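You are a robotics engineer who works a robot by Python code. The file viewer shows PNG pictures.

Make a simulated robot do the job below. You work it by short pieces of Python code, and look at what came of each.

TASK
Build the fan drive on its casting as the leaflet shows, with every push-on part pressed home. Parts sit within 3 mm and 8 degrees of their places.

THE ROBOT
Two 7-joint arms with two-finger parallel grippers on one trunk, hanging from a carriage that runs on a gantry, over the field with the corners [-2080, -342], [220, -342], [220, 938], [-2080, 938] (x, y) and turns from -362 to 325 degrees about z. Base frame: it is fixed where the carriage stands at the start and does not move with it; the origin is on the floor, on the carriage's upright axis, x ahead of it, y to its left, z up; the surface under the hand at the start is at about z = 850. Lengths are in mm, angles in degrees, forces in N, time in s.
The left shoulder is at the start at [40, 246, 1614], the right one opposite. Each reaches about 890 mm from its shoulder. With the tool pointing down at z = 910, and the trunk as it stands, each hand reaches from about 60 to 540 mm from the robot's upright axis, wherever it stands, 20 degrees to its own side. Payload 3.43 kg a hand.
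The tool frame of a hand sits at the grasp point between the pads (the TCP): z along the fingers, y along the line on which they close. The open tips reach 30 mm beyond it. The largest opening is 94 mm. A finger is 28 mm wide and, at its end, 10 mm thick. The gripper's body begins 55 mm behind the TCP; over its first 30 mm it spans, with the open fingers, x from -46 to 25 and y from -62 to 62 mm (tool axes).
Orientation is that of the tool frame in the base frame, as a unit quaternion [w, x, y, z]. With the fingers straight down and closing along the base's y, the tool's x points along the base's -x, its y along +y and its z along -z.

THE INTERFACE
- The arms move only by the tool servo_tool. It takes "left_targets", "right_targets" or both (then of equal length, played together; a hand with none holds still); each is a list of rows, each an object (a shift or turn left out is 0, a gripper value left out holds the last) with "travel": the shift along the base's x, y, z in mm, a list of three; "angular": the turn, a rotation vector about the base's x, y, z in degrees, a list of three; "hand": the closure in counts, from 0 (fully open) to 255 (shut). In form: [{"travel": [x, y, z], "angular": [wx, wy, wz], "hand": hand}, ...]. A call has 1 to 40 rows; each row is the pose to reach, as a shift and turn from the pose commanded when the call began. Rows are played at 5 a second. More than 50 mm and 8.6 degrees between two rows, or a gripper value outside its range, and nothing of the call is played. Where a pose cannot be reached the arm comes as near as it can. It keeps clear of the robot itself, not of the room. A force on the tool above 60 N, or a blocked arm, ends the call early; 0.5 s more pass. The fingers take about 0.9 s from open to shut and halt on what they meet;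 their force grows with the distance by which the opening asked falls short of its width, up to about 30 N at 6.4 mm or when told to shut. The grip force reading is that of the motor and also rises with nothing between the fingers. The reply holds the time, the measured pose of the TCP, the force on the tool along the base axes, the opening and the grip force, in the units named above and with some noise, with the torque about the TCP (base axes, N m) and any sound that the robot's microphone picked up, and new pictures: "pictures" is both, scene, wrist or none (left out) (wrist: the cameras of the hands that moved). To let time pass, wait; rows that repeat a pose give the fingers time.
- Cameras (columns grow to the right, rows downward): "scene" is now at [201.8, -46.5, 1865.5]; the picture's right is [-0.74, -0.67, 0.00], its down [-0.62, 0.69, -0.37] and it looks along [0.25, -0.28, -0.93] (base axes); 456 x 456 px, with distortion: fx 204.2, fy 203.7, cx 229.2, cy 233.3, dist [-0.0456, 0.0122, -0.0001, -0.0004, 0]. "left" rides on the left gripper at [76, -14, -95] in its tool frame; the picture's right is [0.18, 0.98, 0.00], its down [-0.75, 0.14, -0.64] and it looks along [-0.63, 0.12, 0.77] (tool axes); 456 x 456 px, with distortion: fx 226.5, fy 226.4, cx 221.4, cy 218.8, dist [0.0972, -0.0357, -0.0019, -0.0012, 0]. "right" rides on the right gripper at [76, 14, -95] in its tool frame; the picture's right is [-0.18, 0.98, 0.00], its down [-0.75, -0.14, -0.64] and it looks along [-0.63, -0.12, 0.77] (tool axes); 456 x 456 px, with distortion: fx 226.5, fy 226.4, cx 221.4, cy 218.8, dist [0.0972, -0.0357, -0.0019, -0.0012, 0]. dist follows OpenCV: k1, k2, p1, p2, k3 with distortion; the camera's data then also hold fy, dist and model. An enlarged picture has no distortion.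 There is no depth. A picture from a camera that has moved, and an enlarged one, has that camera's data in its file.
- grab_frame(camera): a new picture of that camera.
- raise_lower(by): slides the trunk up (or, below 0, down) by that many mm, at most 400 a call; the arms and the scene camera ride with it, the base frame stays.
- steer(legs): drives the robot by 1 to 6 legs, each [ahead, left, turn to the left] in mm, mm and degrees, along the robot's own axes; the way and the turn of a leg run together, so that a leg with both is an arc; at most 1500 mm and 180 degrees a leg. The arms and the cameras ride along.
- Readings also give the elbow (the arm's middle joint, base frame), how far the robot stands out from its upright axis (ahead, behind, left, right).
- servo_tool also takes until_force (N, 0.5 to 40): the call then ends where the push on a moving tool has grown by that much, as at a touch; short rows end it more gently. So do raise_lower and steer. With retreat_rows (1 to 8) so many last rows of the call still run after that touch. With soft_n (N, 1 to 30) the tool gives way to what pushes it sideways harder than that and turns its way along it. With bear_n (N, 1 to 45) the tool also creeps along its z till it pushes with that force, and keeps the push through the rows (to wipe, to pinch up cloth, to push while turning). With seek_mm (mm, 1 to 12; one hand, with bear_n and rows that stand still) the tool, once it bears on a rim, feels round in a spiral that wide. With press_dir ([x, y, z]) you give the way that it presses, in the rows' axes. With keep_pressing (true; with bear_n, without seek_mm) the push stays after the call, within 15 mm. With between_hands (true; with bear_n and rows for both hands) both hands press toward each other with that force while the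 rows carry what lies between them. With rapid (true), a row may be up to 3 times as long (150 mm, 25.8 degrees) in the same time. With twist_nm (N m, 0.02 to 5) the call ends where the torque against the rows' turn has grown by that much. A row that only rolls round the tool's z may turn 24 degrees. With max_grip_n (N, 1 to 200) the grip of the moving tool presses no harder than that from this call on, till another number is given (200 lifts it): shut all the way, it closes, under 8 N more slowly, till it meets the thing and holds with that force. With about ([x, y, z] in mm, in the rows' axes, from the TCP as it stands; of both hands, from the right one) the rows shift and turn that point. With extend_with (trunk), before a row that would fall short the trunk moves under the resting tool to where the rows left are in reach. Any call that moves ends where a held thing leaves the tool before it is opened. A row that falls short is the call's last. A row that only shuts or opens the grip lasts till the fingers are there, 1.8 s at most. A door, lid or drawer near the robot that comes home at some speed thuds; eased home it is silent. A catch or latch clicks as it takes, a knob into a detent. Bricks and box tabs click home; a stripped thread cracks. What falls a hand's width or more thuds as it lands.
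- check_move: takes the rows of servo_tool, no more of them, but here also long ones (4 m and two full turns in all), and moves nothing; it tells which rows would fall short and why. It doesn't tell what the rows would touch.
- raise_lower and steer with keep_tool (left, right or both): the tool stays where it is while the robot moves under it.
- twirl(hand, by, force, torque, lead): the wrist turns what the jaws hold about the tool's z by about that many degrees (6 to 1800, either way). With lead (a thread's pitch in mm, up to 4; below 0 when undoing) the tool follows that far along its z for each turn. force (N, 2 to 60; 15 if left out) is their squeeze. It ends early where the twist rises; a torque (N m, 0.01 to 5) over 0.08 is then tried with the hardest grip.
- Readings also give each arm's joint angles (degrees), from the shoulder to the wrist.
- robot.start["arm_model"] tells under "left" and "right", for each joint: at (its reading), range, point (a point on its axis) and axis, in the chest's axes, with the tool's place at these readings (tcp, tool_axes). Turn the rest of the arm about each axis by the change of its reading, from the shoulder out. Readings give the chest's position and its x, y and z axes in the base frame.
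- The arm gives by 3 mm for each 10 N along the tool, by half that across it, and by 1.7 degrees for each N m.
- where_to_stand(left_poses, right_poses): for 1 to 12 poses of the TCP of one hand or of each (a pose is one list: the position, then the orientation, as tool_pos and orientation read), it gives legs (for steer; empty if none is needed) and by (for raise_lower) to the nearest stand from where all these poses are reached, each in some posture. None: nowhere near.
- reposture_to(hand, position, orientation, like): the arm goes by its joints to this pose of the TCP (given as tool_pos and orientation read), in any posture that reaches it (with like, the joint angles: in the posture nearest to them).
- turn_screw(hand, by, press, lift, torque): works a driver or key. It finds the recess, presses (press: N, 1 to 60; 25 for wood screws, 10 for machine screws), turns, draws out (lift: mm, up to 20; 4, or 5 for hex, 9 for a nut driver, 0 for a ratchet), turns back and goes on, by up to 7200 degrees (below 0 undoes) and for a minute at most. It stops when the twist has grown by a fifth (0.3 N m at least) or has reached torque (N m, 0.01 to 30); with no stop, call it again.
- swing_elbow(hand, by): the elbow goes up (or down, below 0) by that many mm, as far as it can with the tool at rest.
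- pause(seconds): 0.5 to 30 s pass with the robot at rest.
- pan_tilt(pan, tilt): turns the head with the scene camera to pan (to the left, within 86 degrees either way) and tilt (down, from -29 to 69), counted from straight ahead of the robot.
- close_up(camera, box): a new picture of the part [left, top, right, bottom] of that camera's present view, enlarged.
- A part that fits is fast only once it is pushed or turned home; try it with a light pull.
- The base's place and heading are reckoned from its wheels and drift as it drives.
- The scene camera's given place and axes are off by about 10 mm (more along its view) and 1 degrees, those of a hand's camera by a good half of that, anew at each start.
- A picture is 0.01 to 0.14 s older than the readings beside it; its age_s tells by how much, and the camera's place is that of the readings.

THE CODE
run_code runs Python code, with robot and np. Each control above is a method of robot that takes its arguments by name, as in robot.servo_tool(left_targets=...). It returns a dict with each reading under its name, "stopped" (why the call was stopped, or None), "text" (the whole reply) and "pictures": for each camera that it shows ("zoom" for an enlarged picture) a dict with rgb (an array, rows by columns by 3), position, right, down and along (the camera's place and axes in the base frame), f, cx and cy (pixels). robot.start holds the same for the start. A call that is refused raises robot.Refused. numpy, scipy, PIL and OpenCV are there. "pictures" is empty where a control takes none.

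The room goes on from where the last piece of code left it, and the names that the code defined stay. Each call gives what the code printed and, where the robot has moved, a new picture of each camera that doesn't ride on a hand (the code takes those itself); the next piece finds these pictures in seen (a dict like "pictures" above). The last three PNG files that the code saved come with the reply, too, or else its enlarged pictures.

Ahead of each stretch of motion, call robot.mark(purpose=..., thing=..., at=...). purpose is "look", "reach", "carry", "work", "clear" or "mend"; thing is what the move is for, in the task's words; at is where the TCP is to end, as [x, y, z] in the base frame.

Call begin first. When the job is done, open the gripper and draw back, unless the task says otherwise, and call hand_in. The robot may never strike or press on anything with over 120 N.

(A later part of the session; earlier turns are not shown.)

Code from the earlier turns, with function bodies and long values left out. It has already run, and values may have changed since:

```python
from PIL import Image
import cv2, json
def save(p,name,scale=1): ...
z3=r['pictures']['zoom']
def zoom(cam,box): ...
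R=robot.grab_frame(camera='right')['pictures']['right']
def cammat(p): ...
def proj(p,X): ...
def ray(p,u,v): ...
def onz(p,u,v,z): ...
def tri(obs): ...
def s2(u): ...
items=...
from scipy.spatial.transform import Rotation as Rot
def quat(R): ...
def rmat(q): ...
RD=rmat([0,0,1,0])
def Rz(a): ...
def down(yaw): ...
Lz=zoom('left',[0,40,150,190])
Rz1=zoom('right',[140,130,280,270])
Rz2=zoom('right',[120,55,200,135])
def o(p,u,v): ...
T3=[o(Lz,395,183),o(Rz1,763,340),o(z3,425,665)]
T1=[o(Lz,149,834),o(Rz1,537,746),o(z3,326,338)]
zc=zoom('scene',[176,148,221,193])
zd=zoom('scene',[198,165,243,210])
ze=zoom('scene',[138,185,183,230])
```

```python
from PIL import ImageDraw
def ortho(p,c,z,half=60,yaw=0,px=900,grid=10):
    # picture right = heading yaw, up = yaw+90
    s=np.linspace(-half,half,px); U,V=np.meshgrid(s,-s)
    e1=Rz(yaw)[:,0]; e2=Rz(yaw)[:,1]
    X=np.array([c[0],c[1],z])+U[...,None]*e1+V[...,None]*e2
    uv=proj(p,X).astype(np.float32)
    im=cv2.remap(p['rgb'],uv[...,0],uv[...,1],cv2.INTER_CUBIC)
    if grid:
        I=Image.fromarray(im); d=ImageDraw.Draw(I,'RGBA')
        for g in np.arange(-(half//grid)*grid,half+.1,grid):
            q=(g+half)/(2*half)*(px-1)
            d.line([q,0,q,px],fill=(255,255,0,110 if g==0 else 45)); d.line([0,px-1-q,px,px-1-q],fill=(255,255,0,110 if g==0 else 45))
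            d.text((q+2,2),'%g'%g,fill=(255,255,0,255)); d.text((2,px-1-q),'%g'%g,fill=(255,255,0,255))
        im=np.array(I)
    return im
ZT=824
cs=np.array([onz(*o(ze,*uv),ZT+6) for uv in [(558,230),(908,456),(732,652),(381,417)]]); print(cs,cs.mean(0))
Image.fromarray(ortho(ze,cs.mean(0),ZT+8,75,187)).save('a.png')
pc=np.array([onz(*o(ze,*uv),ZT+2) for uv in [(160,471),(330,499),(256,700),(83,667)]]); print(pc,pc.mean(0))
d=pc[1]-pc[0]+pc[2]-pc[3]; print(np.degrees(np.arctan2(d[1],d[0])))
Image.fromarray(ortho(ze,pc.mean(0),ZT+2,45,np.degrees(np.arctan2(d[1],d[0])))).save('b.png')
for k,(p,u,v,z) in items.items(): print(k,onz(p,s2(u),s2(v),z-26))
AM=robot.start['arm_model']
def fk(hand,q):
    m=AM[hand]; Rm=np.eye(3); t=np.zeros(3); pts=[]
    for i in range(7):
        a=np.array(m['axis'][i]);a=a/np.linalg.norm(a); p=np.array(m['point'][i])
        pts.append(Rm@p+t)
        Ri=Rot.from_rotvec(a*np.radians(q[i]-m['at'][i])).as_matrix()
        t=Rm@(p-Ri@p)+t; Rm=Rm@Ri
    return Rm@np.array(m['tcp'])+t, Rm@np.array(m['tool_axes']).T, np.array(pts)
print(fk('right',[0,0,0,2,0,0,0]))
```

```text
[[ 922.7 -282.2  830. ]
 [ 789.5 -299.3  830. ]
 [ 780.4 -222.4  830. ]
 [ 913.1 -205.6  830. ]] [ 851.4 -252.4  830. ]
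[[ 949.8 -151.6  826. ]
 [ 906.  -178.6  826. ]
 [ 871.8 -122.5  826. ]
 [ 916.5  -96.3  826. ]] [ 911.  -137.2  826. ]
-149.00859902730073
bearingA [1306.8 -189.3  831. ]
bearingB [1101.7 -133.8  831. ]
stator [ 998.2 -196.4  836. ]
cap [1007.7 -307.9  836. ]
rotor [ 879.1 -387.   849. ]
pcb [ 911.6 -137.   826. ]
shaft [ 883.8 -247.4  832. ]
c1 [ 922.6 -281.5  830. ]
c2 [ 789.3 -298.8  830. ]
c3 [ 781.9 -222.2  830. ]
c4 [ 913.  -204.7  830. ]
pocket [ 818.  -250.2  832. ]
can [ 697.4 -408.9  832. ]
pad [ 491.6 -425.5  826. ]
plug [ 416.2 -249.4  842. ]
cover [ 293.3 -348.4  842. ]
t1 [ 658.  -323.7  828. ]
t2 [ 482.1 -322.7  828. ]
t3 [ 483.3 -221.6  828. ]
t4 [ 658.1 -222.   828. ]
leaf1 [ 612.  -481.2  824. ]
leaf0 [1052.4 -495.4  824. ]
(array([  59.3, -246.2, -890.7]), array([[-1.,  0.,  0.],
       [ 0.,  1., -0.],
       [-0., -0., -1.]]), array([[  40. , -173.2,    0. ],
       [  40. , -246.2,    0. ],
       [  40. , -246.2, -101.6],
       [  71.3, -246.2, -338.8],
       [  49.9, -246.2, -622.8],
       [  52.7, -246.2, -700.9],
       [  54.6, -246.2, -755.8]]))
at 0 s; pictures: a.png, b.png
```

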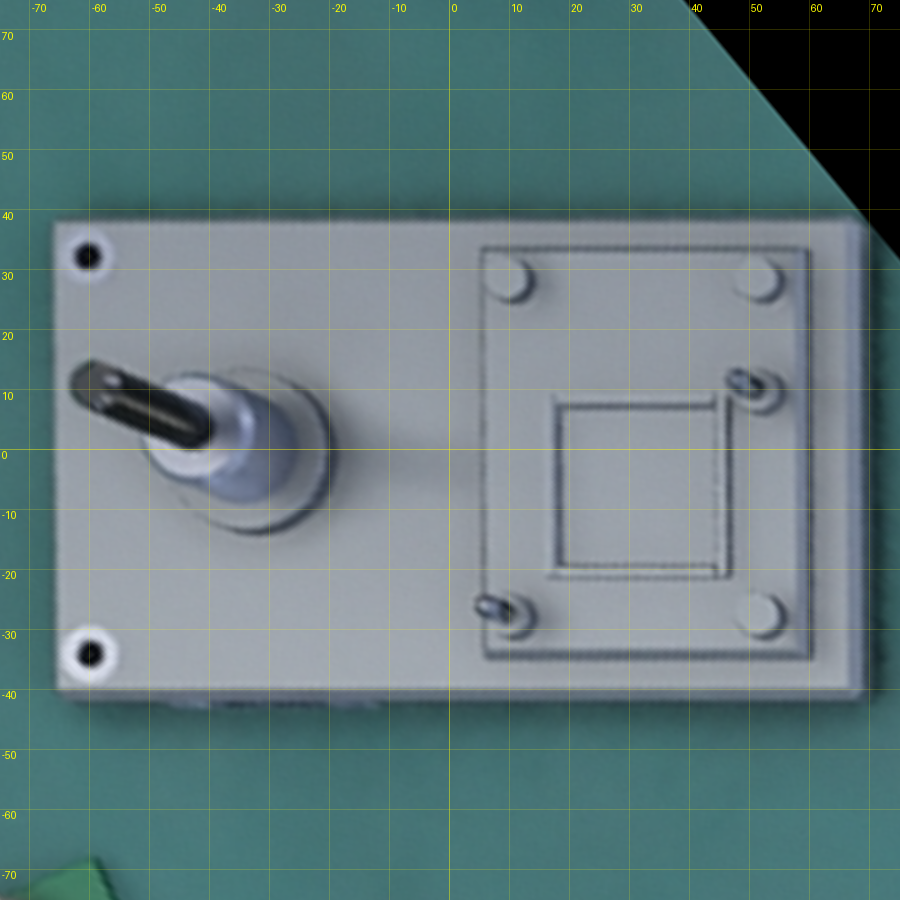

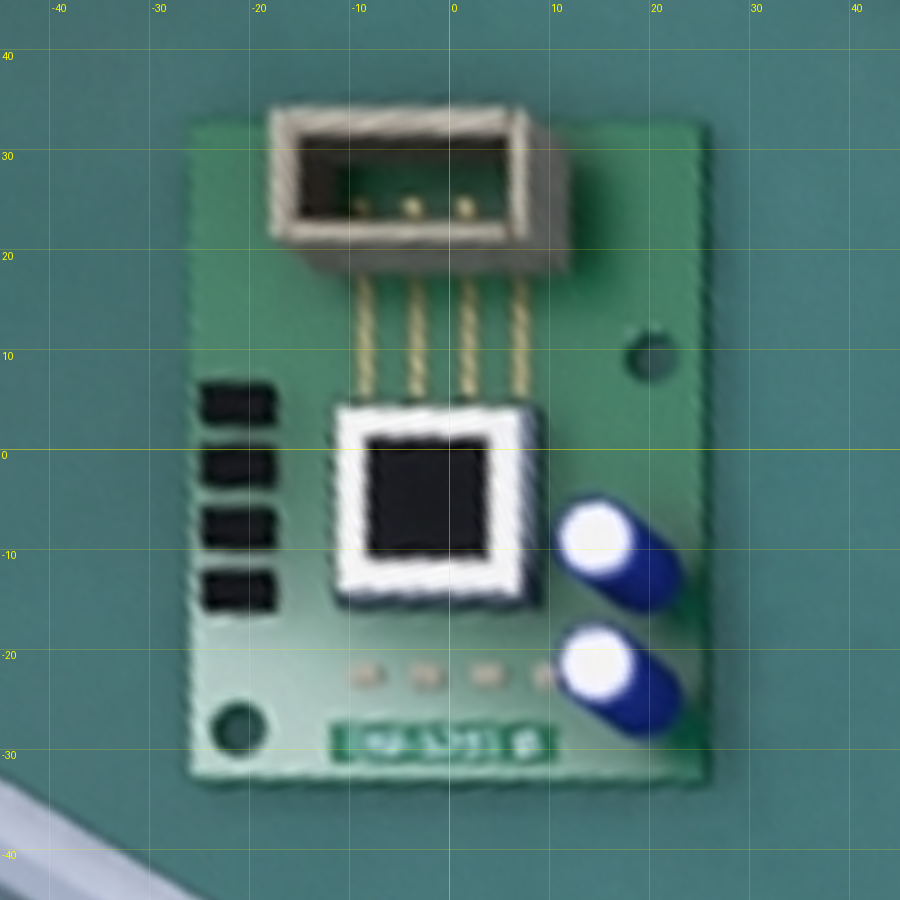

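```python
from scipy.optimize import least_squares
import time
def rv2m(a,t):
    K=np.array([[0,-a[2],a[1]],[a[2],0,-a[0]],[-a[1],a[0],0]]); return np.eye(3)+np.sin(t)*K+(1-np.cos(t))*K@K
AMn={h:dict(ax=[np.array(a)/np.linalg.norm(a) for a in AM[h]['axis']],pt=np.array(AM[h]['point']),at=np.array(AM[h]['at']),rg=np.array(AM[h]['range']),tcp=np.array(AM[h]['tcp']),ta=np.array(AM[h]['tool_axes']).T) for h in AM if h in('left','right')}
def fk(hand,q):
    m=AMn[hand]; Rm=np.eye(3); t=np.zeros(3); pts=[]
    for i in range(7):
        p=m['pt'][i]; pts.append(Rm@p+t)
        Ri=rv2m(m['ax'][i],np.radians(q[i]-m['at'][i]))
        t=Rm@(p-Ri@p)+t; Rm=Rm@Ri
    return Rm@m['tcp']+t, Rm@m['ta'], np.array(pts)
def ik(hand,P,Rw,stand,q0=None):
    x,y,h,zc=stand; m=AMn[hand]
    Pc=Rz(-h)@(np.array(P,float)-[x,y,zc]); Rc=Rz(-h)@Rw
    mid=m['rg'].mean(1); hw=(m['rg'][:,1]-m['rg'][:,0])/2
    def f(q):
        p,Rq,pts=fk(hand,q)
        return np.r_[p-Pc,200*(Rq-Rc).ravel(),3*((q-mid)/hw)**3]
    best=None
    for qq in ([q0] if q0 is not None else [m['at'],[40,60,0,50,0,-60,0]]):
        s=least_squares(f,np.array(qq,float),bounds=(m['rg'][:,0],m['rg'][:,1]),max_nfev=60)
        if best is None or s.cost<best.cost: best=s
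    p,Rq,pts=fk(hand,best.x)
    return best.x,np.linalg.norm(best.fun[:12]),Rz(h)@pts[3]+[x,y,zc]
tg=[('pad',[488,-425,858],25),('place',[818,-250,868],7),('placeHi',[818,-250,960],7),('pcb',[911,-137,858],31),('can',[697,-409,858],46),('cover',[290,-355,863],58),('coverHi',[290,-355,950],58),('plug',[410,-249,868],-7),('plugHi',[410,-249,950],-7)]
t0=time.time()
for st in [(220,150,20,1214),(220,100,10,1214),(220,100,10,1264),(220,180,10,1214)]:
    print(st)
    for n,P,y in tg:
        q,e,el=ik('right',P,down(y),st); print('  ',n,q,round(e,1),el)
print(time.time()-t0)
```

```text
(220, 150, 20, 1214)
   pad [   0.1    2.1   87.7  117.5    0.  -115.   -92.8] 30.0 [ 358.4 -108.2  876.6]
   place [  19.4   16.1   38.2   91.3    0.  -115.   -28. ] 9.3 [ 501.8 -128.9  920.1]
   placeHi [  22.2   18.2   37.4   96.     0.  -115.   -28. ] 65.3 [ 518.  -135.1  930.9]
   pcb [  32.3   15.9   20.7   73.9    4.7 -109.6  -41.3] 0.0 [562.5 -97.3 956.8]
   can [   9.9   19.3   62.2   94.7   -0.  -115.   -89.9] 8.9 [ 452.5 -174.   910.4]
   cover [   7.7  -12.7  121.2  134.8   -0.2 -115.  -158.2] 32.1 [352.4 -12.3 878.5]
   coverHi [   8.2  -13.5  121.3  144.    -0.1 -115.  -158.2] 86.6 [353.3  -6.9 879.5]
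   plug [ -25.2  -23.    63.5  144.    30.8 -115.   -66.2] 32.5 [187.9 -10.2 916.1]
   plugHi [  -9.7  -23.    80.   144.    11.3 -115.   -63.6] 105.9 [259.9  13.3 893.9]
(220, 100, 10, 1214)
   pad [  -2.1   -5.    67.2  125.4    0.1 -115.   -82.3] 31.7 [ 301.5 -134.7  873.8]
   place [  26.5   10.5   20.    86.9    0.2 -115.   -19.6] 2.1 [ 486.  -176.5  930.7]
   placeHi [  30.3   11.8   19.3   90.6    0.  -115.   -19.5] 57.6 [ 504.9 -180.5  944.5]
   pcb [  42.4    7.7    2.4   61.6   15.9 -105.   -43.4] 0.0 [ 555.9 -138.4  987.4]
   can [  14.    13.5   43.    97.5    0.  -115.   -80.7] 12.7 [ 418.5 -216.1  904.6]
   cover [  15.   -23.   113.4  144.   -10.9 -115.  -149.9] 21.1 [354.5 -18.7 898.8]
   coverHi [   5.4  -20.9  104.4  144.    -0.3 -115.  -151.1] 96.4 [308.8 -40.1 887.5]
   plug [ -49.2   29.3    7.   144.    84.  -115.   -48. ] 49.1 [ 132.6 -337.3  998.9]
   plugHi [ -17.6  -21.6   51.5  144.     2.4 -115.   -39.8] 122.0 [206.2 -48.8 899.3]
(220, 100, 10, 1264)
   pad [  -4.7   -3.    63.9  119.6    6.9 -115.   -85.2] 0.2 [ 290.  -148.   924.2]
   place [  23.7   11.2   16.8   82.5    9.6 -108.6  -26. ] 0.0 [ 473.1 -181.1  973.4]
   placeHi [  28.    11.    19.8   88.9    0.  -115.   -19.5] 27.9 [ 493.6 -178.   986. ]
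   pcb [ 46.3   9.9  14.5  46.4 -49.  -95.   10.8] 0.0 [ 570.7 -154.9 1056. ]
   can [  12.2   12.6   42.4   93.2    2.5 -110.6  -82.2] 0.0 [ 408.4 -212.7  950.1]
   cover [  32.7  -11.2  134.1  138.3  -43.8 -113.5 -141.9] 0.1 [456.  -64.2 969. ]
   coverHi [   9.1  -23.   107.6  144.    -4.  -115.  -150.7] 52.6 [325.2 -24.9 943.1]
   plug [ -49.8   26.     4.   144.    84.  -110.5  -48.8] 10.0 [ 119.8 -320.5 1044.3]
   plugHi [ -43.7   10.9   19.4  144.    58.8 -115.   -46.4] 77.8 [ 110.9 -244.8 1004.7]
(220, 180, 10, 1214)
   pad [   2.     6.8   73.2  112.     0.  -115.   -88.3] 27.0 [ 334.9 -120.7  881.7]
   place [  28.1   16.5   25.    81.     4.  -113.3  -30.3] 0.0 [ 494.7 -132.1  944.2]
   placeHi [  33.2   18.    25.3   83.8    0.  -115.   -27.7] 46.5 [ 517.2 -136.6  963.2]
   pcb [  42.5   12.7    8.9   59.9   13.2 -104.1  -48.9] 0.0 [557.5 -90.7 991.9]
   can [  18.7   21.4   49.2   85.8   -2.6 -114.   -86.2] 0.0 [ 443.6 -178.2  930. ]
   cover [   3.   -13.1  102.7  133.6   -0.1 -115.  -150.3] 32.8 [304.5  -7.3 877.2]
   coverHi [   3.3  -14.3  102.8  143.4   -0.1 -115.  -150.3] 87.4 [304.8   0.2 878.4]
   plug [ -13.   -23.    64.9  144.     5.1 -115.   -54.5] 24.9 [224.9  38.8 896.4]
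   plugHi [  -7.5  -20.2   69.4  144.     0.2 -115.   -53.9] 95.8 [255.2  26.8 887.3]
1.3642292022705078
at 0 s; pictures: none, as the robot has not moved
```

```python
for st in [(220,150,20,1364),(220,180,25,1364),(220,150,15,1384),(220,120,15,1404)]:
    print(st)
    for n,P,y in tg:
        q,e,el=ik('right',P,down(y),st); print('  ',n,q,round(e,1),el)
```

```text
(220, 150, 20, 1364)
   pad [  0.3  -1.2  88.5  99.8  -2.3 -98.6 -91.2] 0.0 [ 352.6  -89.5 1024.7]
   place [ 16.9  14.3  32.5  72.4  30.1 -94.9 -52.1] 0.0 [ 488.3 -120.5 1061.5]
   placeHi [  16.7   15.3   36.7   86.4    5.6 -108.9  -31.6] 0.0 [ 487.8 -129.  1062.9]
   pcb [ 34.6  23.5  18.2  42.4 -46.9 -79.5   6.9] 0.0 [ 577.9 -134.8 1128.4]
   can [  8.8  16.9  69.3  75.1 -31.8 -94.6 -64.5] 0.0 [ 440.7 -166.  1053.7]
   cover [  15.8   -7.4  135.9  114.3  -36.4  -99.8 -137.7] 0.1 [ 400.5  -23.1 1031.9]
   coverHi [  16.5   -4.9  132.6  126.8  -22.5 -113.6 -150.3] 0.1 [ 411.2  -35.9 1032.5]
   plug [-24.9 -22.7  52.3 125.6  65.7 -97.5 -93.9] 0.1 [ 194.    -6.8 1063.7]
   plugHi [ -40.1  -14.7   43.2  139.4   60.6 -110.1  -74.4] 0.1 [ 134.1  -73.8 1094.6]
(220, 180, 25, 1364)
   pad [ -0.3   4.3  97.9  93.7  -2.1 -98.  -95.8] 0.0 [ 378.7  -79.9 1028.6]
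   place [ 14.   16.9  42.7  72.6  29.3 -94.9 -56.5] 0.0 [ 500.6  -91.7 1061.1]
   placeHi [  13.9   17.7   47.5   86.6    3.8 -108.9  -35.6] 0.0 [ 500.5  -98.6 1062.6]
   pcb [ 27.7  25.8  31.1  48.2 -46.7 -82.9   1.2] 0.0 [ 575.9 -104.5 1112.7]
   can [  5.9  21.9  79.   69.8 -35.1 -92.9 -65.7] 0.0 [ 459.2 -150.9 1063.3]
   cover [   9.9   -2.4  137.9  108.   -28.7 -100.2 -142.8] 0.1 [ 395.6  -17.2 1025.7]
   coverHi [   8.8   -0.7  134.   119.9  -14.5 -113.9 -154. ] 0.1 [ 395.6  -29.7 1025.6]
   plug [ 21.9 -17.8 128.8 122.7 -49.7 -98.5 -45.5] 0.0 [ 421.2   91.  1050.5]
   plugHi [  29.2  -13.1  130.6  135.5  -40.9 -111.6  -60. ] 0.1 [ 469.8   83.9 1061.3]
(220, 150, 15, 1384)
   pad [  1.9  -1.1  85.4  96.3 -20.8 -95.7 -74.8] 0.0 [ 342.2  -97.4 1045. ]
   place [ 21.2  17.8  35.7  61.3 -43.5 -88.3  12.2] 0.0 [ 487.3 -158.6 1097.7]
   placeHi [  20.    14.3   29.1   80.4    8.2 -104.9  -32. ] 0.0 [ 479.7 -137.  1088.3]
   pcb [ 41.   19.3   9.8  32.5 -30.3 -74.5  -6.8] 0.0 [ 576.5 -130.6 1164.2]
   can [ 10.4  19.4  60.3  67.8 -40.4 -89.6 -52.8] 0.0 [ 427.1 -192.4 1081.4]
   cover [  14.7  -10.7  129.5  112.1  -45.5  -96.5 -126.6] 0.0 [ 376.2  -22.2 1052.7]
   coverHi [  20.    -7.3  129.8  125.9  -32.4 -110.4 -142.5] 0.1 [ 411.5  -33.8 1058.6]
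   plug [-22.7 -21.5  47.2 122.2  64.2 -93.4 -92.9] 0.1 [ 194.    -5.3 1077.3]
   plugHi [ -38.6  -11.3   36.2  136.5   58.9 -106.6  -71.1] 0.1 [ 126.6  -80.1 1105.8]
(220, 120, 15, 1404)
   pad [  1.5  -4.2  86.7  96.4 -37.  -92.9 -59.8] 0.0 [ 334.3 -110.9 1064. ]
   place [ 20.5  17.7  30.4  59.5 -45.4 -84.5  18.6] 0.0 [ 485.  -186.4 1115.8]
   placeHi [  18.8   12.4   25.3   80.2   12.3 -102.7  -31.9] 0.0 [ 472.4 -156.2 1102.6]
   pcb [ 41.1  15.2   9.4  30.7 -17.4 -73.1 -16.4] 0.0 [ 576.  -136.6 1179.1]
   can [  8.5  17.1  57.   68.9 -42.1 -87.1 -47.6] 0.0 [ 416.1 -211.5 1093.9]
   cover [-58.7  -0.8  55.3 110.2 -67.9 -41.1 -22. ] 0.0 [  56.7 -200.4 1212.8]
   coverHi [  24.5  -10.2  135.5  127.1  -39.4 -106.1 -140.1] 0.1 [ 427.9  -39.4 1087.8]
   plug [-56.1  22.6  28.3 121.  -64.7 -50.   81.5] 0.0 [ 128.  -308.2 1209.9]
   plugHi [ -40.5  -12.6   28.6  136.1   62.8 -100.7  -70.1] 0.1 [ 117.8 -100.7 1132.2]
at 0 s; pictures: none, as the robot has not moved
```

```python
tg=[('pad',[488,-425,858],25),('place',[818,-250,868],7),('placeHi',[818,-250,960],7),('pcb',[911,-137,855],31),('can',[697,-409,858],46),('cover',[290,-355,863],-32),('coverHi',[290,-355,940],-32),('plug',[410,-249,868],-7),('plugHi',[410,-249,940],-7),('placeC',[818,-250,868],-83)]
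print(robot.where_to_stand(right_poses=[P+quat(down(y)) for n,P,y in tg])['text'])
for st in [(220,200,25,1364),(220,220,35,1364)]:
    print(st)
    for n,P,y in tg:
        q,e,el=ik('right',P,down(y),st); print('  ',n,q,round(e,1),el)
```

```text
legs: [[220.2, 150.0, 0.0], [0.0, 0.0, 30.0]]
by: -300.0
(220, 200, 25, 1364)
   pad [ -0.8   7.5  98.9  89.8  -2.9 -97.4 -95.9] 0.0 [ 383.5  -78.3 1032.3]
   place [ 14.7  19.4  57.2  69.2 -34.5 -93.9  -6.8] 0.0 [ 504.7  -90.6 1067.7]
   placeHi [  14.4   19.2   49.5   84.3    3.3 -108.2  -37.2] 0.0 [ 505.4  -86.4 1066.9]
   pcb [ 27.9  28.   31.1  45.5 -46.5 -80.9  -0.3] 0.0 [ 578.6  -95.7 1118.9]
   can [  5.1  25.9  79.8  64.4 -39.1 -91.  -62.8] 0.0 [ 462.9 -152.  1074.2]
   cover [  -3.3   -7.4  114.   104.3   34.2 -100.7  -90.7] 0.0 [ 324.8   -5.9 1025.7]
   coverHi [  -3.3   -6.3  119.1  115.5   15.7 -112.3  -76.7] 0.1 [ 324.8  -11.9 1025.7]
   plug [ 19.2 -16.  126.1 120.6 -44.6 -99.3 -48.5] 0.0 [ 414.7   95.2 1043.8]
   plugHi [  24.2  -12.7  126.6  131.6  -36.1 -110.8  -60.3] 0.1 [ 448.8   90.1 1050. ]
   placeC [ 15.5  18.8  43.8  69.2  34.3 -94.   27. ] 0.0 [ 510.7  -78.9 1067.6]
(220, 220, 35, 1364)
   pad [  -6.    12.9  113.1   81.5    4.7  -95.7 -107.2] 0.0 [ 415.9  -69.9 1043.2]
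   place [  8.5  21.3  61.7  71.1  30.1 -94.5 -65.8] 0.0 [ 528.4  -46.  1063.9]
   placeHi [   8.    21.8   66.9   85.3    3.1 -108.5  -43.6] 0.0 [ 526.1  -52.7 1064.9]
   pcb [ 16.5  28.6  53.1  54.6 -44.6 -86.   -9.6] 0.0 [ 580.8  -52.9 1095.7]
   can [ -4.7  30.5  96.7  57.8 -41.4 -88.1 -65.4] 0.0 [ 486.4 -136.4 1089. ]
   cover [  -8.    -0.6  126.9   93.6   40.8 -100.4 -100.6] 0.0 [ 352.2  -13.9 1030.9]
   coverHi [ -11.4   -2.6  127.4  104.9   28.9 -112.4  -88.2] 0.1 [ 329.2  -15.4 1034.9]
   plug [  8.1 -15.3 120.9 116.4   5.  -99.2 -82.6] 0.0 [ 382.8  111.3 1031.3]
   plugHi [  10.2  -11.2  125.5  126.1   -5.2 -111.2  -77.9] 0.1 [ 404.7   98.9 1028.9]
   placeC [  8.8  21.6  61.   70.5  33.9 -94.4  21. ] 0.0 [ 530.8  -46.4 1065.1]
at 0 s; pictures: scene
```

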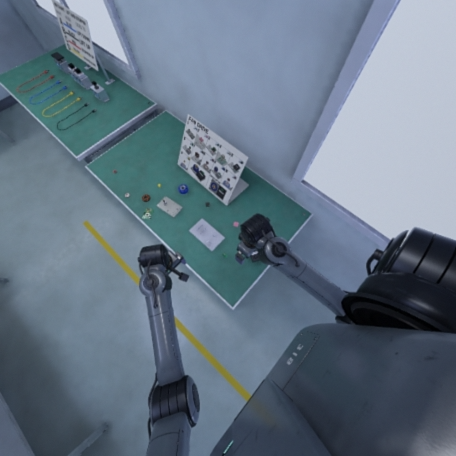

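```python
S0=robot.grab_frame(camera='scene')['pictures']['scene']
I=Image.fromarray(S0['rgb']).resize((912,912),Image.LANCZOS); d=ImageDraw.Draw(I)
for P in [(634,372,840),(634,372,0),(350,600,840),(350,600,0),(500,500,600)]:
    uv=proj(S0,P)*2; d.ellipse([uv[0]-4,uv[1]-4,uv[0]+4,uv[1]+4],outline='red'); d.text(tuple(uv+5),str(P),fill='red')
I.save('a.png')
print(onz(S0,104,427,30),onz(S0,2,280,30))
save(zoom('right',[336,200,456,400]),'b.png',2)
save(zoom('left',[256,0,456,400]),'c.png',1.5)
```

```text
[ 359.  1127.9   30. ] [1940.9 1144.3   30. ]
at 0 s; pictures: a.png, b.png, c.png
```

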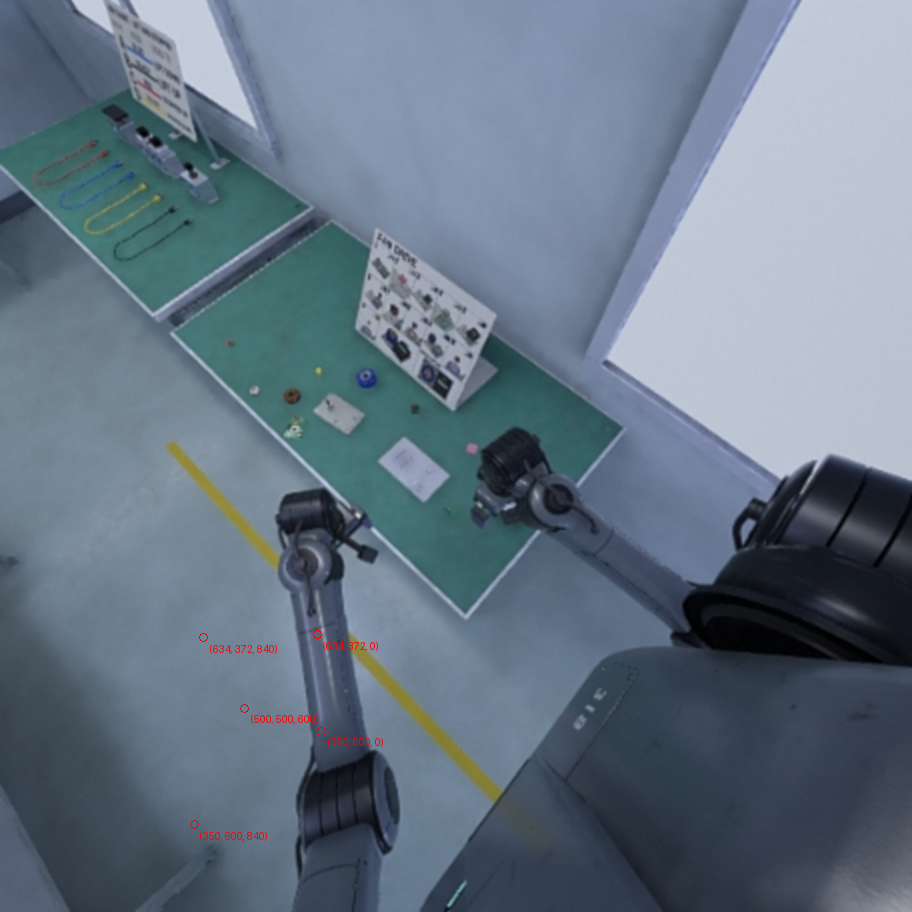

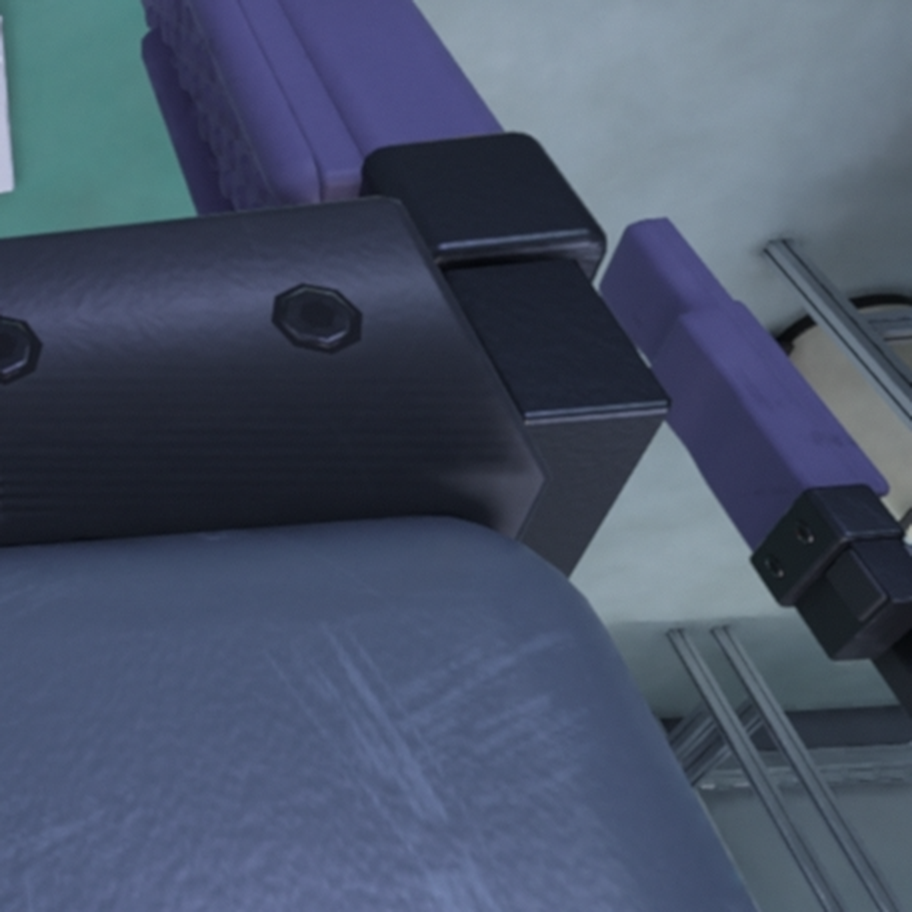

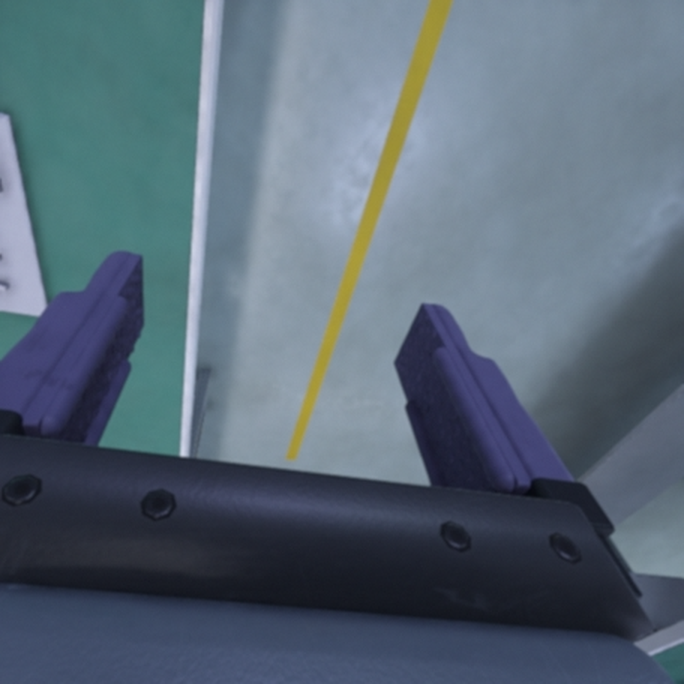

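```python
r=robot.grab_frame(camera='right'); print(r.keys()); print(r['text'])
t0=time.time()
P=[robot.grab_frame(camera='right')['pictures']['right'] for i in range(6)]
print(time.time()-t0)
np.set_printoptions(precision=4,suppress=True)
for p in P: print(p['position'],p['along'],p['right'])
t0=time.time()
r=robot.close_up(camera='right',box=[70,160,170,260]); print(r.keys(),r['text']); print(time.time()-t0)
F0a=r['pictures']['zoom']; save(F0a,'a.png',2)
F0b=zoom('right',[260,140,360,240]); save(F0b,'b.png',2)
print({k:v for k,v in F0a.items() if k!='rgb'})
```

```text
dict_keys(['stopped', 'text', 'taken', 'pictures'])
taken
2.276082992553711
[ 214.9 -248.9 1245.2] [ 0.6311 -0.1182 -0.7667] [0.1846 0.9828 0.0004]
[ 214.9 -248.9 1245.2] [ 0.6311 -0.1182 -0.7667] [0.1846 0.9828 0.0004]
[ 214.9 -248.9 1245.2] [ 0.6311 -0.1182 -0.7667] [0.1846 0.9828 0.0004]
[ 214.9 -248.9 1245.2] [ 0.6311 -0.1182 -0.7667] [0.1846 0.9828 0.0004]
[ 214.9 -248.9 1245.2] [ 0.6311 -0.1182 -0.7667] [0.1846 0.9828 0.0004]
[ 214.9 -248.9 1245.2] [ 0.6311 -0.1182 -0.7667] [0.1846 0.9828 0.0004]
dict_keys(['stopped', 'text', '4.61 times; it has an f, cx and cy of its own', 'pictures']) 4.61 times; it has an f, cx and cy of its own
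0.54390549659729
{'position': array([ 214.9, -248.9, 1245.2]), 'right': array([0.1846, 0.9828, 0.0004]), 'down': array([ 0.7535, -0.1418,  0.6421]), 'along': array([ 0.6311, -0.1182, -0.7667]), 'f': 1043.6, 'cx': 681.1, 'cy': 267.3, 'age_s': 0.027}
at 0 s; pictures: a.png, b.png
```

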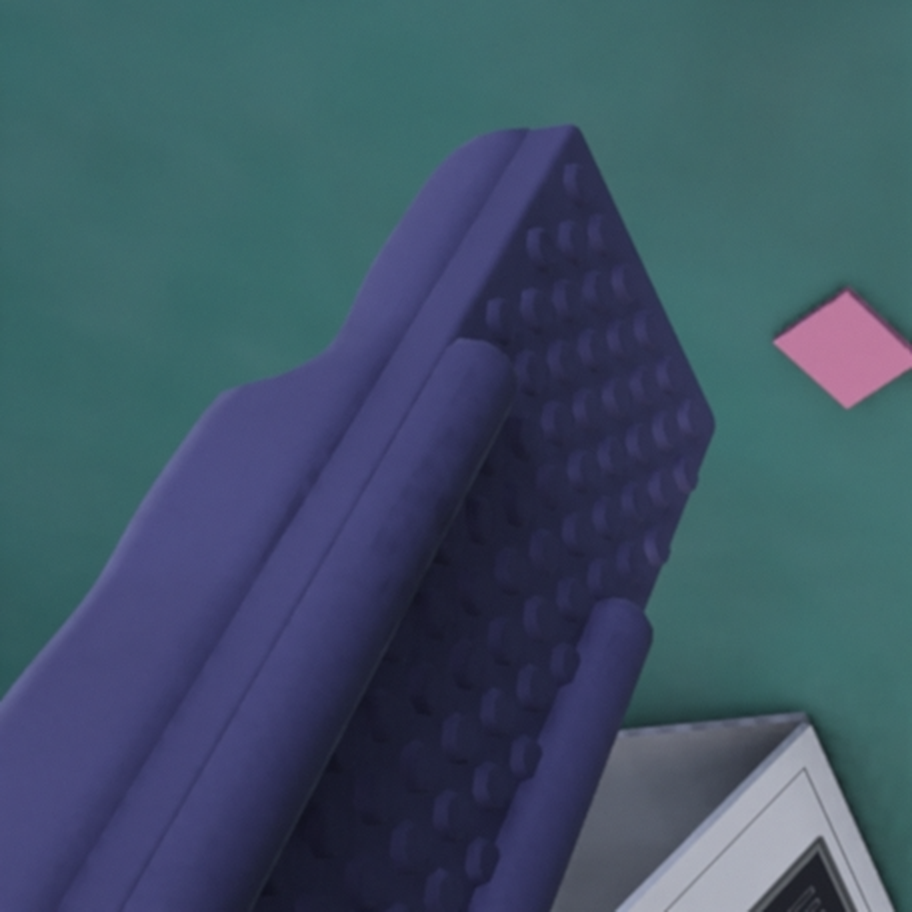

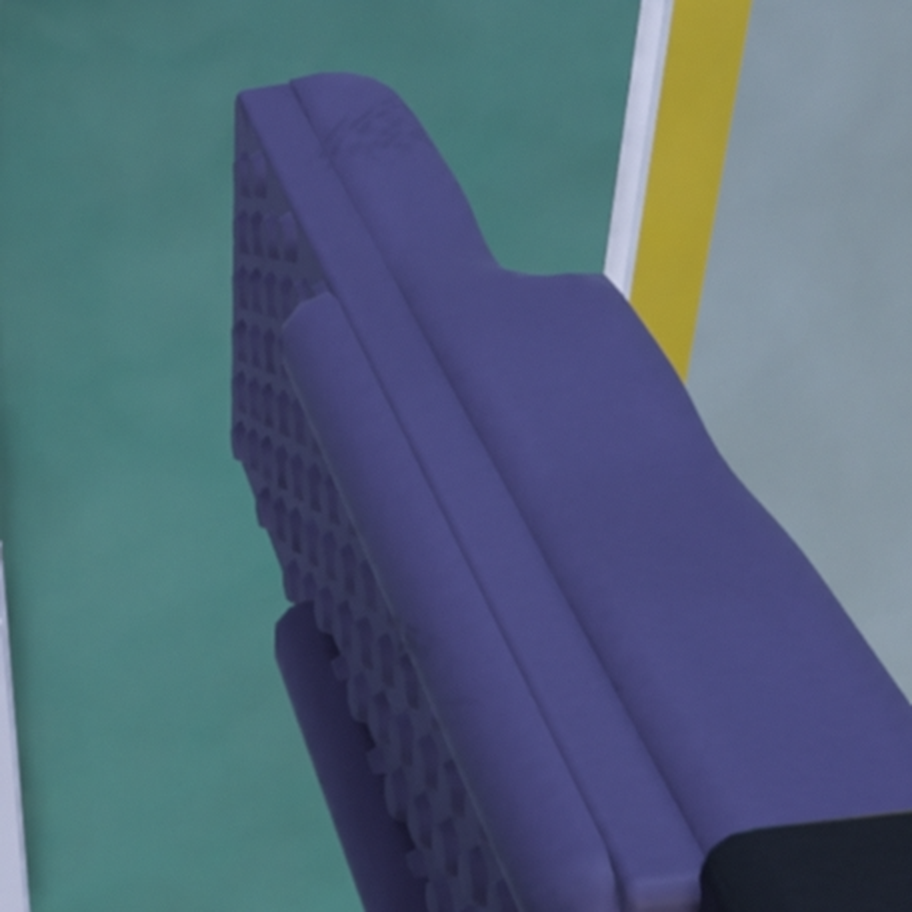

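```python
np.set_printoptions(precision=2,suppress=True)
tp=np.array(robot.start['right_tool_pos'])
for p,uv in [(F0a,(576,125)),(F0a,(716,422)),(F0b,(238,91)),(F0b,(232,447))]:
    X=onz(*o(p,*uv),tp[2]-30); print(RD.T@(X-tp))
START_TILES=[zoom('right',b) for b in ([20,0,248,228],[200,0,428,228],[114,40,342,268])]
LOG=[]
def rd(r,show=True):
    global last
    last=r; LOG.append({k:v for k,v in r.items() if k!='pictures'})
    if show:
        R_=rmat(r['right_orientation']); yaw=np.degrees(np.arctan2(-R_[0,1],R_[1,1]))
        print('t',r['time_s'],'pos',r['right_tool_pos'],'yaw %.2f'%yaw,'zax',np.round(R_[:,2],4).tolist(),'F',r['right_ft_force'],'T',r['right_torque'],'w',r['right_width'],'g',r['right_grip_force'],'stop',r['stopped'])
        print('   q',r['right_joint angles'],'el',r['right_elbow'],'chest',r['chest position'])
        ex={k:v for k,v in r.items() if k not in robot.start and k!='pictures'}
        if ex: print('   extra',ex)
    return r
def arc(dx,dy,th):
    t=np.radians(th)
    M=np.eye(2) if abs(t)<1e-6 else np.array([[np.sin(t),-(1-np.cos(t))],[1-np.cos(t),np.sin(t)]])/t
    a=np.linalg.solve(M,[dx,dy]); return [float(a[0]),float(a[1]),float(th)]
leg=arc(215,170,28); print(leg)
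robot.mark(purpose='reach',thing='thermal pad',at=[485,-425,950])
r=rd(robot.steer(legs=[leg])); print(r['text'])
```

```text
[ 18.15 -51.01  30.  ]
[ -7.22 -51.23  30.  ]
[16.5  39.59 30.  ]
[-10.09  38.92  30.  ]
[252.24284812536618, 114.06876173703209, 28.0]
t 2.2 pos [596.3, 75.3, 1149.4] yaw 27.91 zax [0.0, 0.0, -1.0] F [-0.1, 0.5, -1.1] T [0.01, -0.04, -0.02] w 93.9 g 0.0 stop None
   q [-23.6, 4.1, -2.1, 126.2, 13.2, -102.8, -9.3] el [284.6, -98.6, 1289.0] chest [215.7, 170.1, 1614.0]
time_s: 2.2
left_tool_pos: [631.4, 372.4, 1094.1]
left_orientation: [0.0, -0.242, 0.97, 0.0]
left_ft_force: [-0.8, 0.5, -0.2]
left_torque: [0.01, 0.0, -0.01]
left_width: 93.7
left_grip_force: 0.1
left_joint angles: [15.9, -9.5, -29.4, 73.6, -6.9, -92.1, 37.6]
left_elbow: [272.2, 399.1, 1301.4]
right_tool_pos: [596.3, 75.3, 1149.4]
right_orientation: [0.0, -0.241, 0.97, 0.0]
right_ft_force: [-0.1, 0.5, -1.1]
right_torque: [0.01, -0.04, -0.02]
right_width: 93.9
right_grip_force: 0.0
right_joint angles: [-23.6, 4.1, -2.1, 126.2, 13.2, -102.8, -9.3]
right_elbow: [284.6, -98.6, 1289.0]
trunk travel left (down, up): [-767.0, 14.0]
robot x, y, heading: [215.6, 168.1, 28.3]
stands out: [517.0, 129.0, 312.0, 324.0]
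chest position: [215.7, 170.1, 1614.0]
chest axes: [[0.8826, 0.47, 0.0], [-0.47, 0.8826, 0.0001], [0.0, -0.0001, 1.0]]
head pan, tilt: [-48.1, 68.0]
at 2 s; pictures: scene, 050_zoom.png, 051_zoom.png, 052_zoom.png
```

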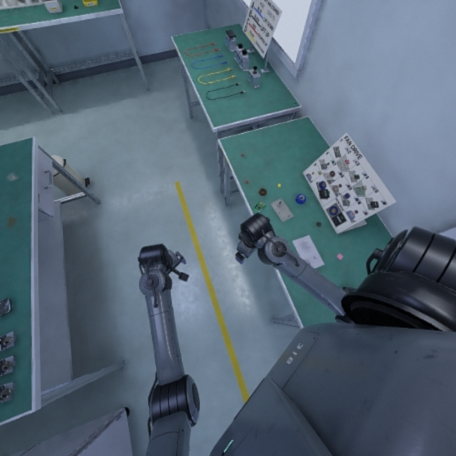

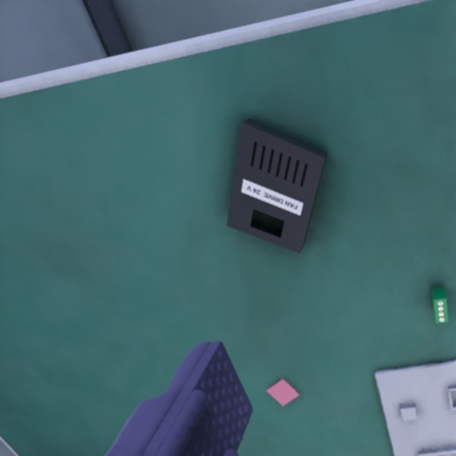

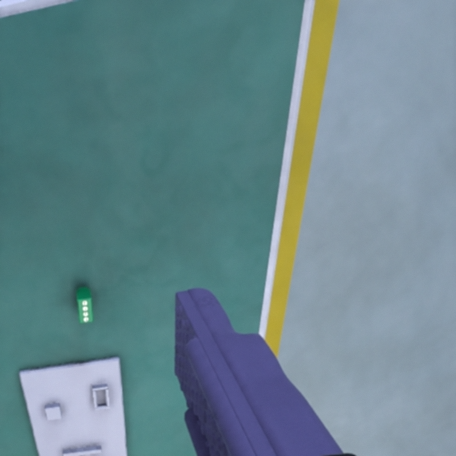

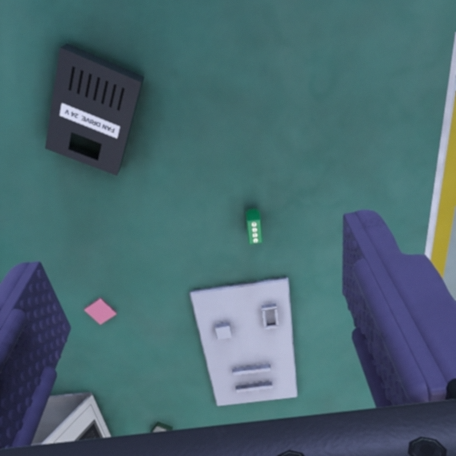

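```python
S1=robot.grab_frame(camera='scene')['pictures']['scene']
def zat(cam,X,size=76,base=None):
    if base is None: base=robot.grab_frame(camera=cam)['pictures'][cam]
    u,v=proj(base,X); h=size/2
    u=min(max(u,h),456-h); v=min(max(v,h),456-h)
    return zoom(cam,[u-h,v-h,u+h,v+h])
s1a=zat('scene',[930,-250,830],76,S1); s1b=zat('scene',[540,-330,830],76,S1); s1c=zat('scene',[1200,-170,830],60,S1)
R1=robot.grab_frame(camera='right')['pictures']['right']
Rt=rmat(last['right_orientation']); print(Rt.T@(R1['position']-last['right_tool_pos']), Rt.T@R1['along'])
print({k:v for k,v in S1.items() if k!='rgb'})
save(s1a,'a.png',2); save(s1b,'b.png',2); save(R1,'c.png',2)
```

```text
[ 76.66  14.01 -94.9 ] [-0.63 -0.12  0.77]
{'position': array([ 415.8,  223.3, 1865.5]), 'right': array([-0.34, -0.94, -0.  ]), 'down': array([-0.87,  0.32, -0.37]), 'along': array([ 0.35, -0.13, -0.93]), 'f': 204.2, 'cx': 229.2, 'cy': 233.3, 'fy': 203.7, 'dist': array([-0.05,  0.01, -0.  , -0.  ,  0.  ]), 'model': 'radial', 'age_s': 0.029}
at 2 s; pictures: a.png, b.png, c.png
```

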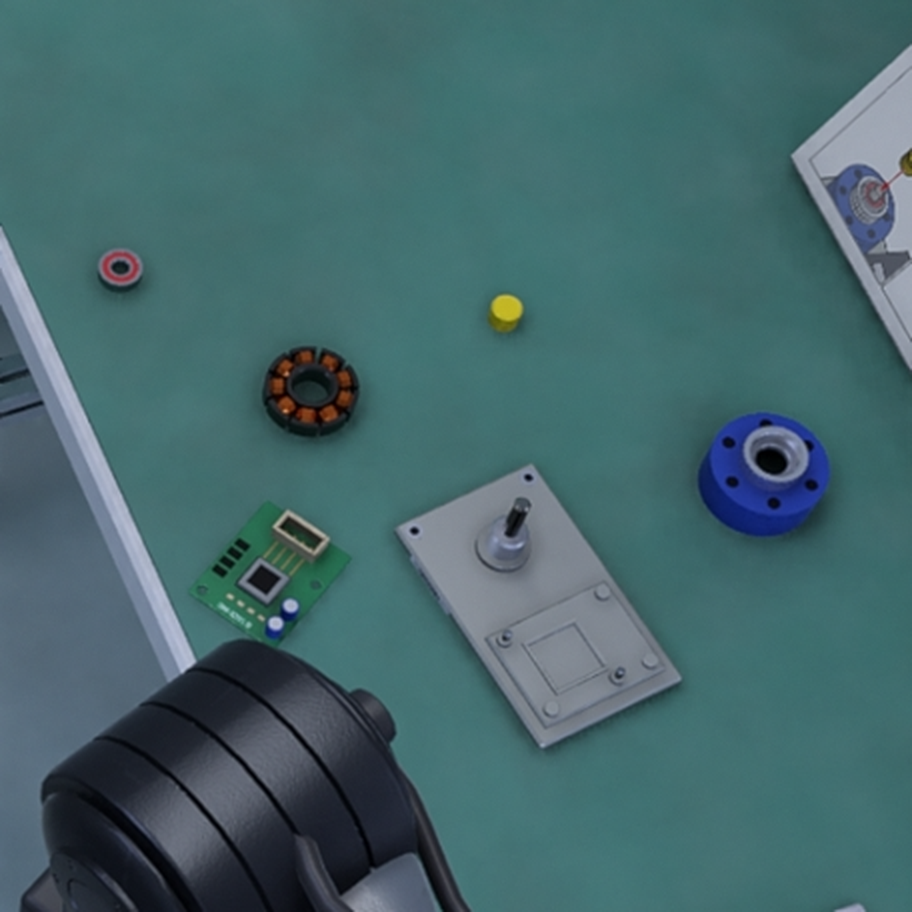

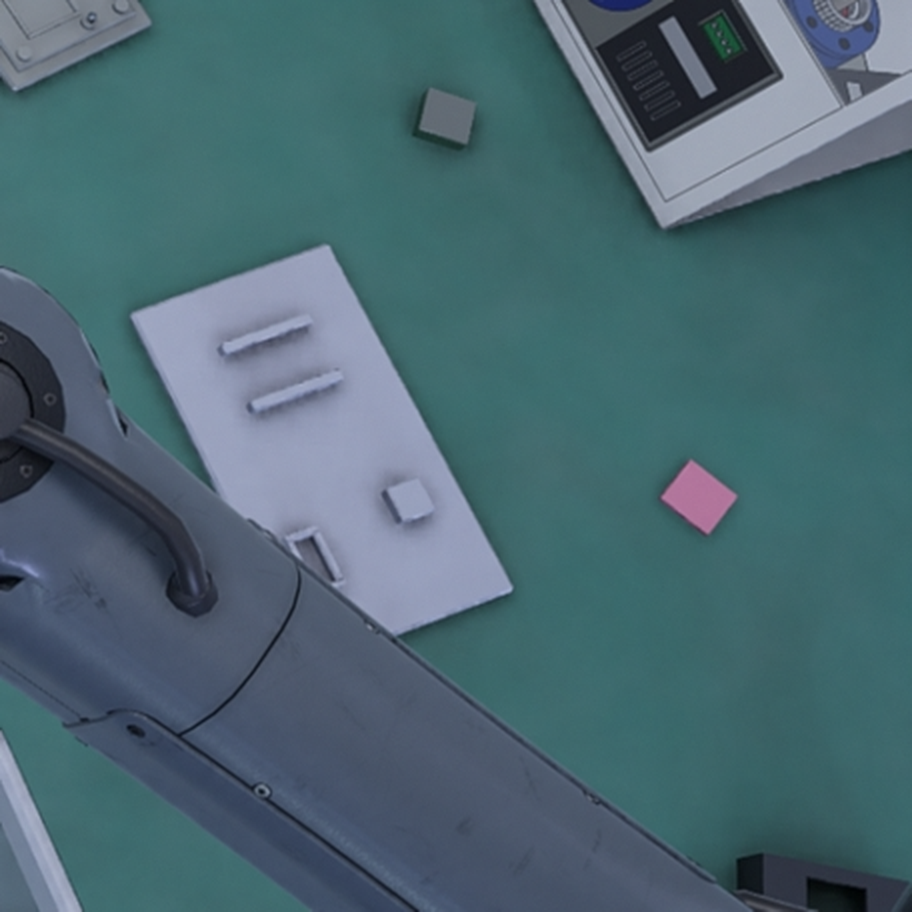

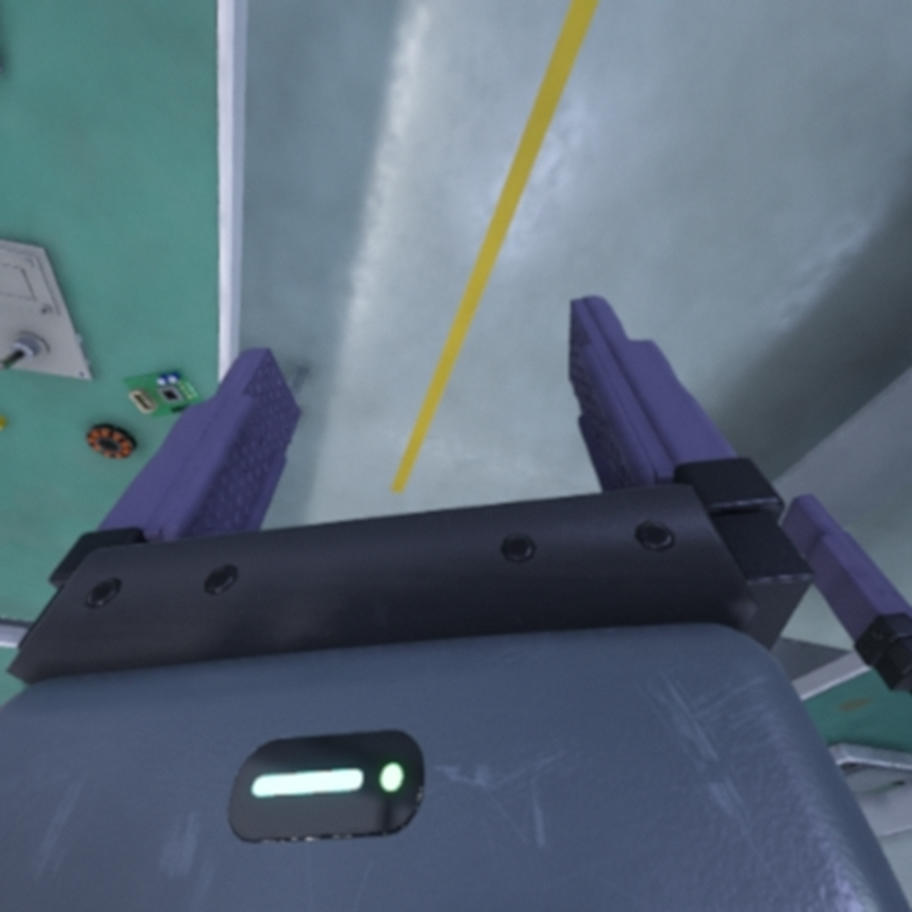

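```python
R1a=zoom('right',[0,110,130,240])
print(tri([o(z3,668,397),o(s1b,699,497)]), tri([o(ze,558,230),o(s1a,531,464)]),tri([o(z3,326,338),o(s1b,328,245)]))
print(onz(*o(s1b,699,497),827))
# nominal mount, from the start pose (tool exactly down)
Rc0=np.array([R['right'],R['down'],R['along']]).T
U_,_,V_=np.linalg.svd(RD.T@Rc0); Rm0=U_@V_     # cam axes in tool frame
tm0=np.array([76.3,14.0,-95.2])
def toolpose(p):
    Rc=np.array([p['right'],p['down'],p['along']]).T; U_,_,V_=np.linalg.svd(Rc); Rc=U_@V_
    Rt=Rc@Rm0.T; return np.array(p['position'])-Rt@tm0, Rt
def now():
    return toolpose(robot.grab_frame(camera='right')['pictures']['right'])
def yawof(R_): return float(np.degrees(np.arctan2(-R_[0,1],R_[1,1])))
def cnt(w): return float(np.clip(round(255*(1-w/94.0)),0,255))
def mkrows(way,Rend=None,hand=None,vmax=45,acc=18,rnd=25,hand_at=0.0,rot=(0.0,1.0),start=None,wmax=7.5):
    p0,R0=start if start is not None else now()
    pts=[p0]+[np.array(w,float) for w in way]
    # rounded polyline
    path=[pts[0]]
    for i in range(1,len(pts)-1):
        a,b,c=pts[i-1],pts[i],pts[i+1]
        la,lc=np.linalg.norm(a-b),np.linalg.norm(c-b); rr=min(rnd,la*.5,lc*.5)
        A=b+(a-b)/la*rr; C=b+(c-b)/lc*rr
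        for t in np.linspace(0,1,12): path.append((1-t)**2*A+2*t*(1-t)*b+t*t*C)
    path.append(pts[-1]); path=np.array(path)
    s=np.r_[0,np.cumsum(np.linalg.norm(np.diff(path,axis=0),axis=1))]; Ln=max(s[-1],1e-6)
    rv=np.zeros(3) if Rend is None else np.degrees(Rot.from_matrix(Rend@R0.T).as_rotvec())
    for n in range(1,41):
        v=np.array([min(vmax,acc*(i+.7),acc*(n-i-.3)) for i in range(n)],float)
        if v.sum()<Ln: continue
        fr=np.cumsum(v)/v.sum()
        rf=np.clip((fr-rot[0])/(rot[1]-rot[0]),0,1)
        if np.max(np.diff(np.r_[0,rf]))*np.linalg.norm(rv)<=wmax: break
    rows=[]
    for f_,r_ in zip(fr,rf):
        P=np.array([np.interp(f_*Ln,s,path[:,k]) for k in range(3)])
        row={'travel':[float(x) for x in P-p0],'angular':[float(x) for x in rv*r_]}
        if hand is not None and f_>=hand_at: row['hand']=hand
        rows.append(row)
    return rows
def chk(rows):
    t=robot.check_move(right_targets=rows)['text']; print(len(rows),'rows:',t); return t
def play(rows,**kw): return rd(robot.servo_tool(right_targets=rows,**kw))
print(now())
rows=mkrows([[488,-424,1190]],down(25.5),hand=cnt(50))
chk(rows)
```

```text
(array([ 484.04, -416.27,  847.29]), [np.float64(1.9909285685313323), np.float64(1.9909285685312683)]) (array([ 904.54, -275.81,  853.68]), [np.float64(1.6068082397418293), np.float64(1.606808239741775)]) (array([ 644.98, -315.52,  854.42]), [np.float64(1.6108244767571676), np.float64(1.6108244767570938)])
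[ 483.9  -427.33  827.  ]
(array([ 595.81,   75.25, 1148.99]), array([[-0.88, -0.47, -0.  ],
       [-0.47,  0.88, -0.  ],
       [ 0.  , -0.  , -1.  ]]))
14 rows: every row is in reach
at 2 s; pictures: scene, 060_zoom.png
```

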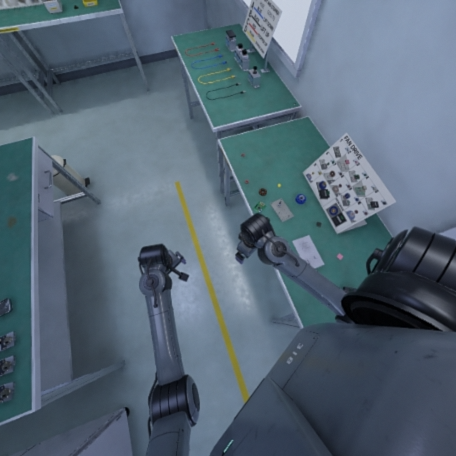

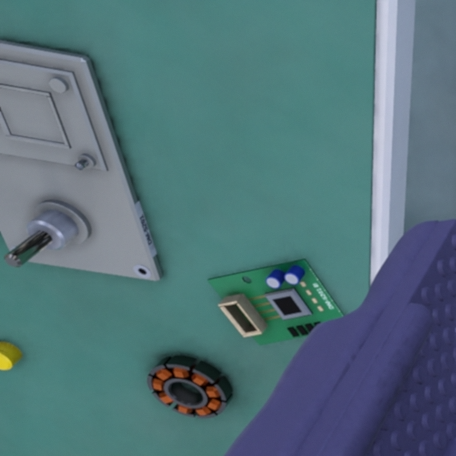

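```python
robot.mark(purpose='reach',thing='thermal pad',at=[484,-417,881])
rows=mkrows([[482,-417,1200]],down(25.5),hand=cnt(50))
r=play(rows)
V2=robot.grab_frame(camera='right')['pictures']['right']; print(toolpose(V2)[0])
V2a=zat('right',[484,-417,852],76,V2)
V2b=zoom('right',[150,0,456,306])
save(V2,'a.png',2); save(V2a,'b.png',2); save(V2b,'c.png',2)
```

```text
t 6.2 pos [483.0, -420.1, 1200.4] yaw 25.65 zax [-0.0009, 0.0039, -1.0] F [-0.2, -0.3, -0.1] T [-0.01, 0.0, -0.02] w 50.1 g 0.1 stop None
   q [-15.3, 6.0, 85.5, 105.4, 38.9, -115.4, -119.0] el [322.6, -125.6, 1290.2] chest [216.1, 170.3, 1613.9]
   extra {"right joints allow a turn about the tool's z of": [60.0, -90.0]}
[ 483.11 -422.04 1199.03]
at 6 s; pictures: scene, a.png, b.png, c.png
```

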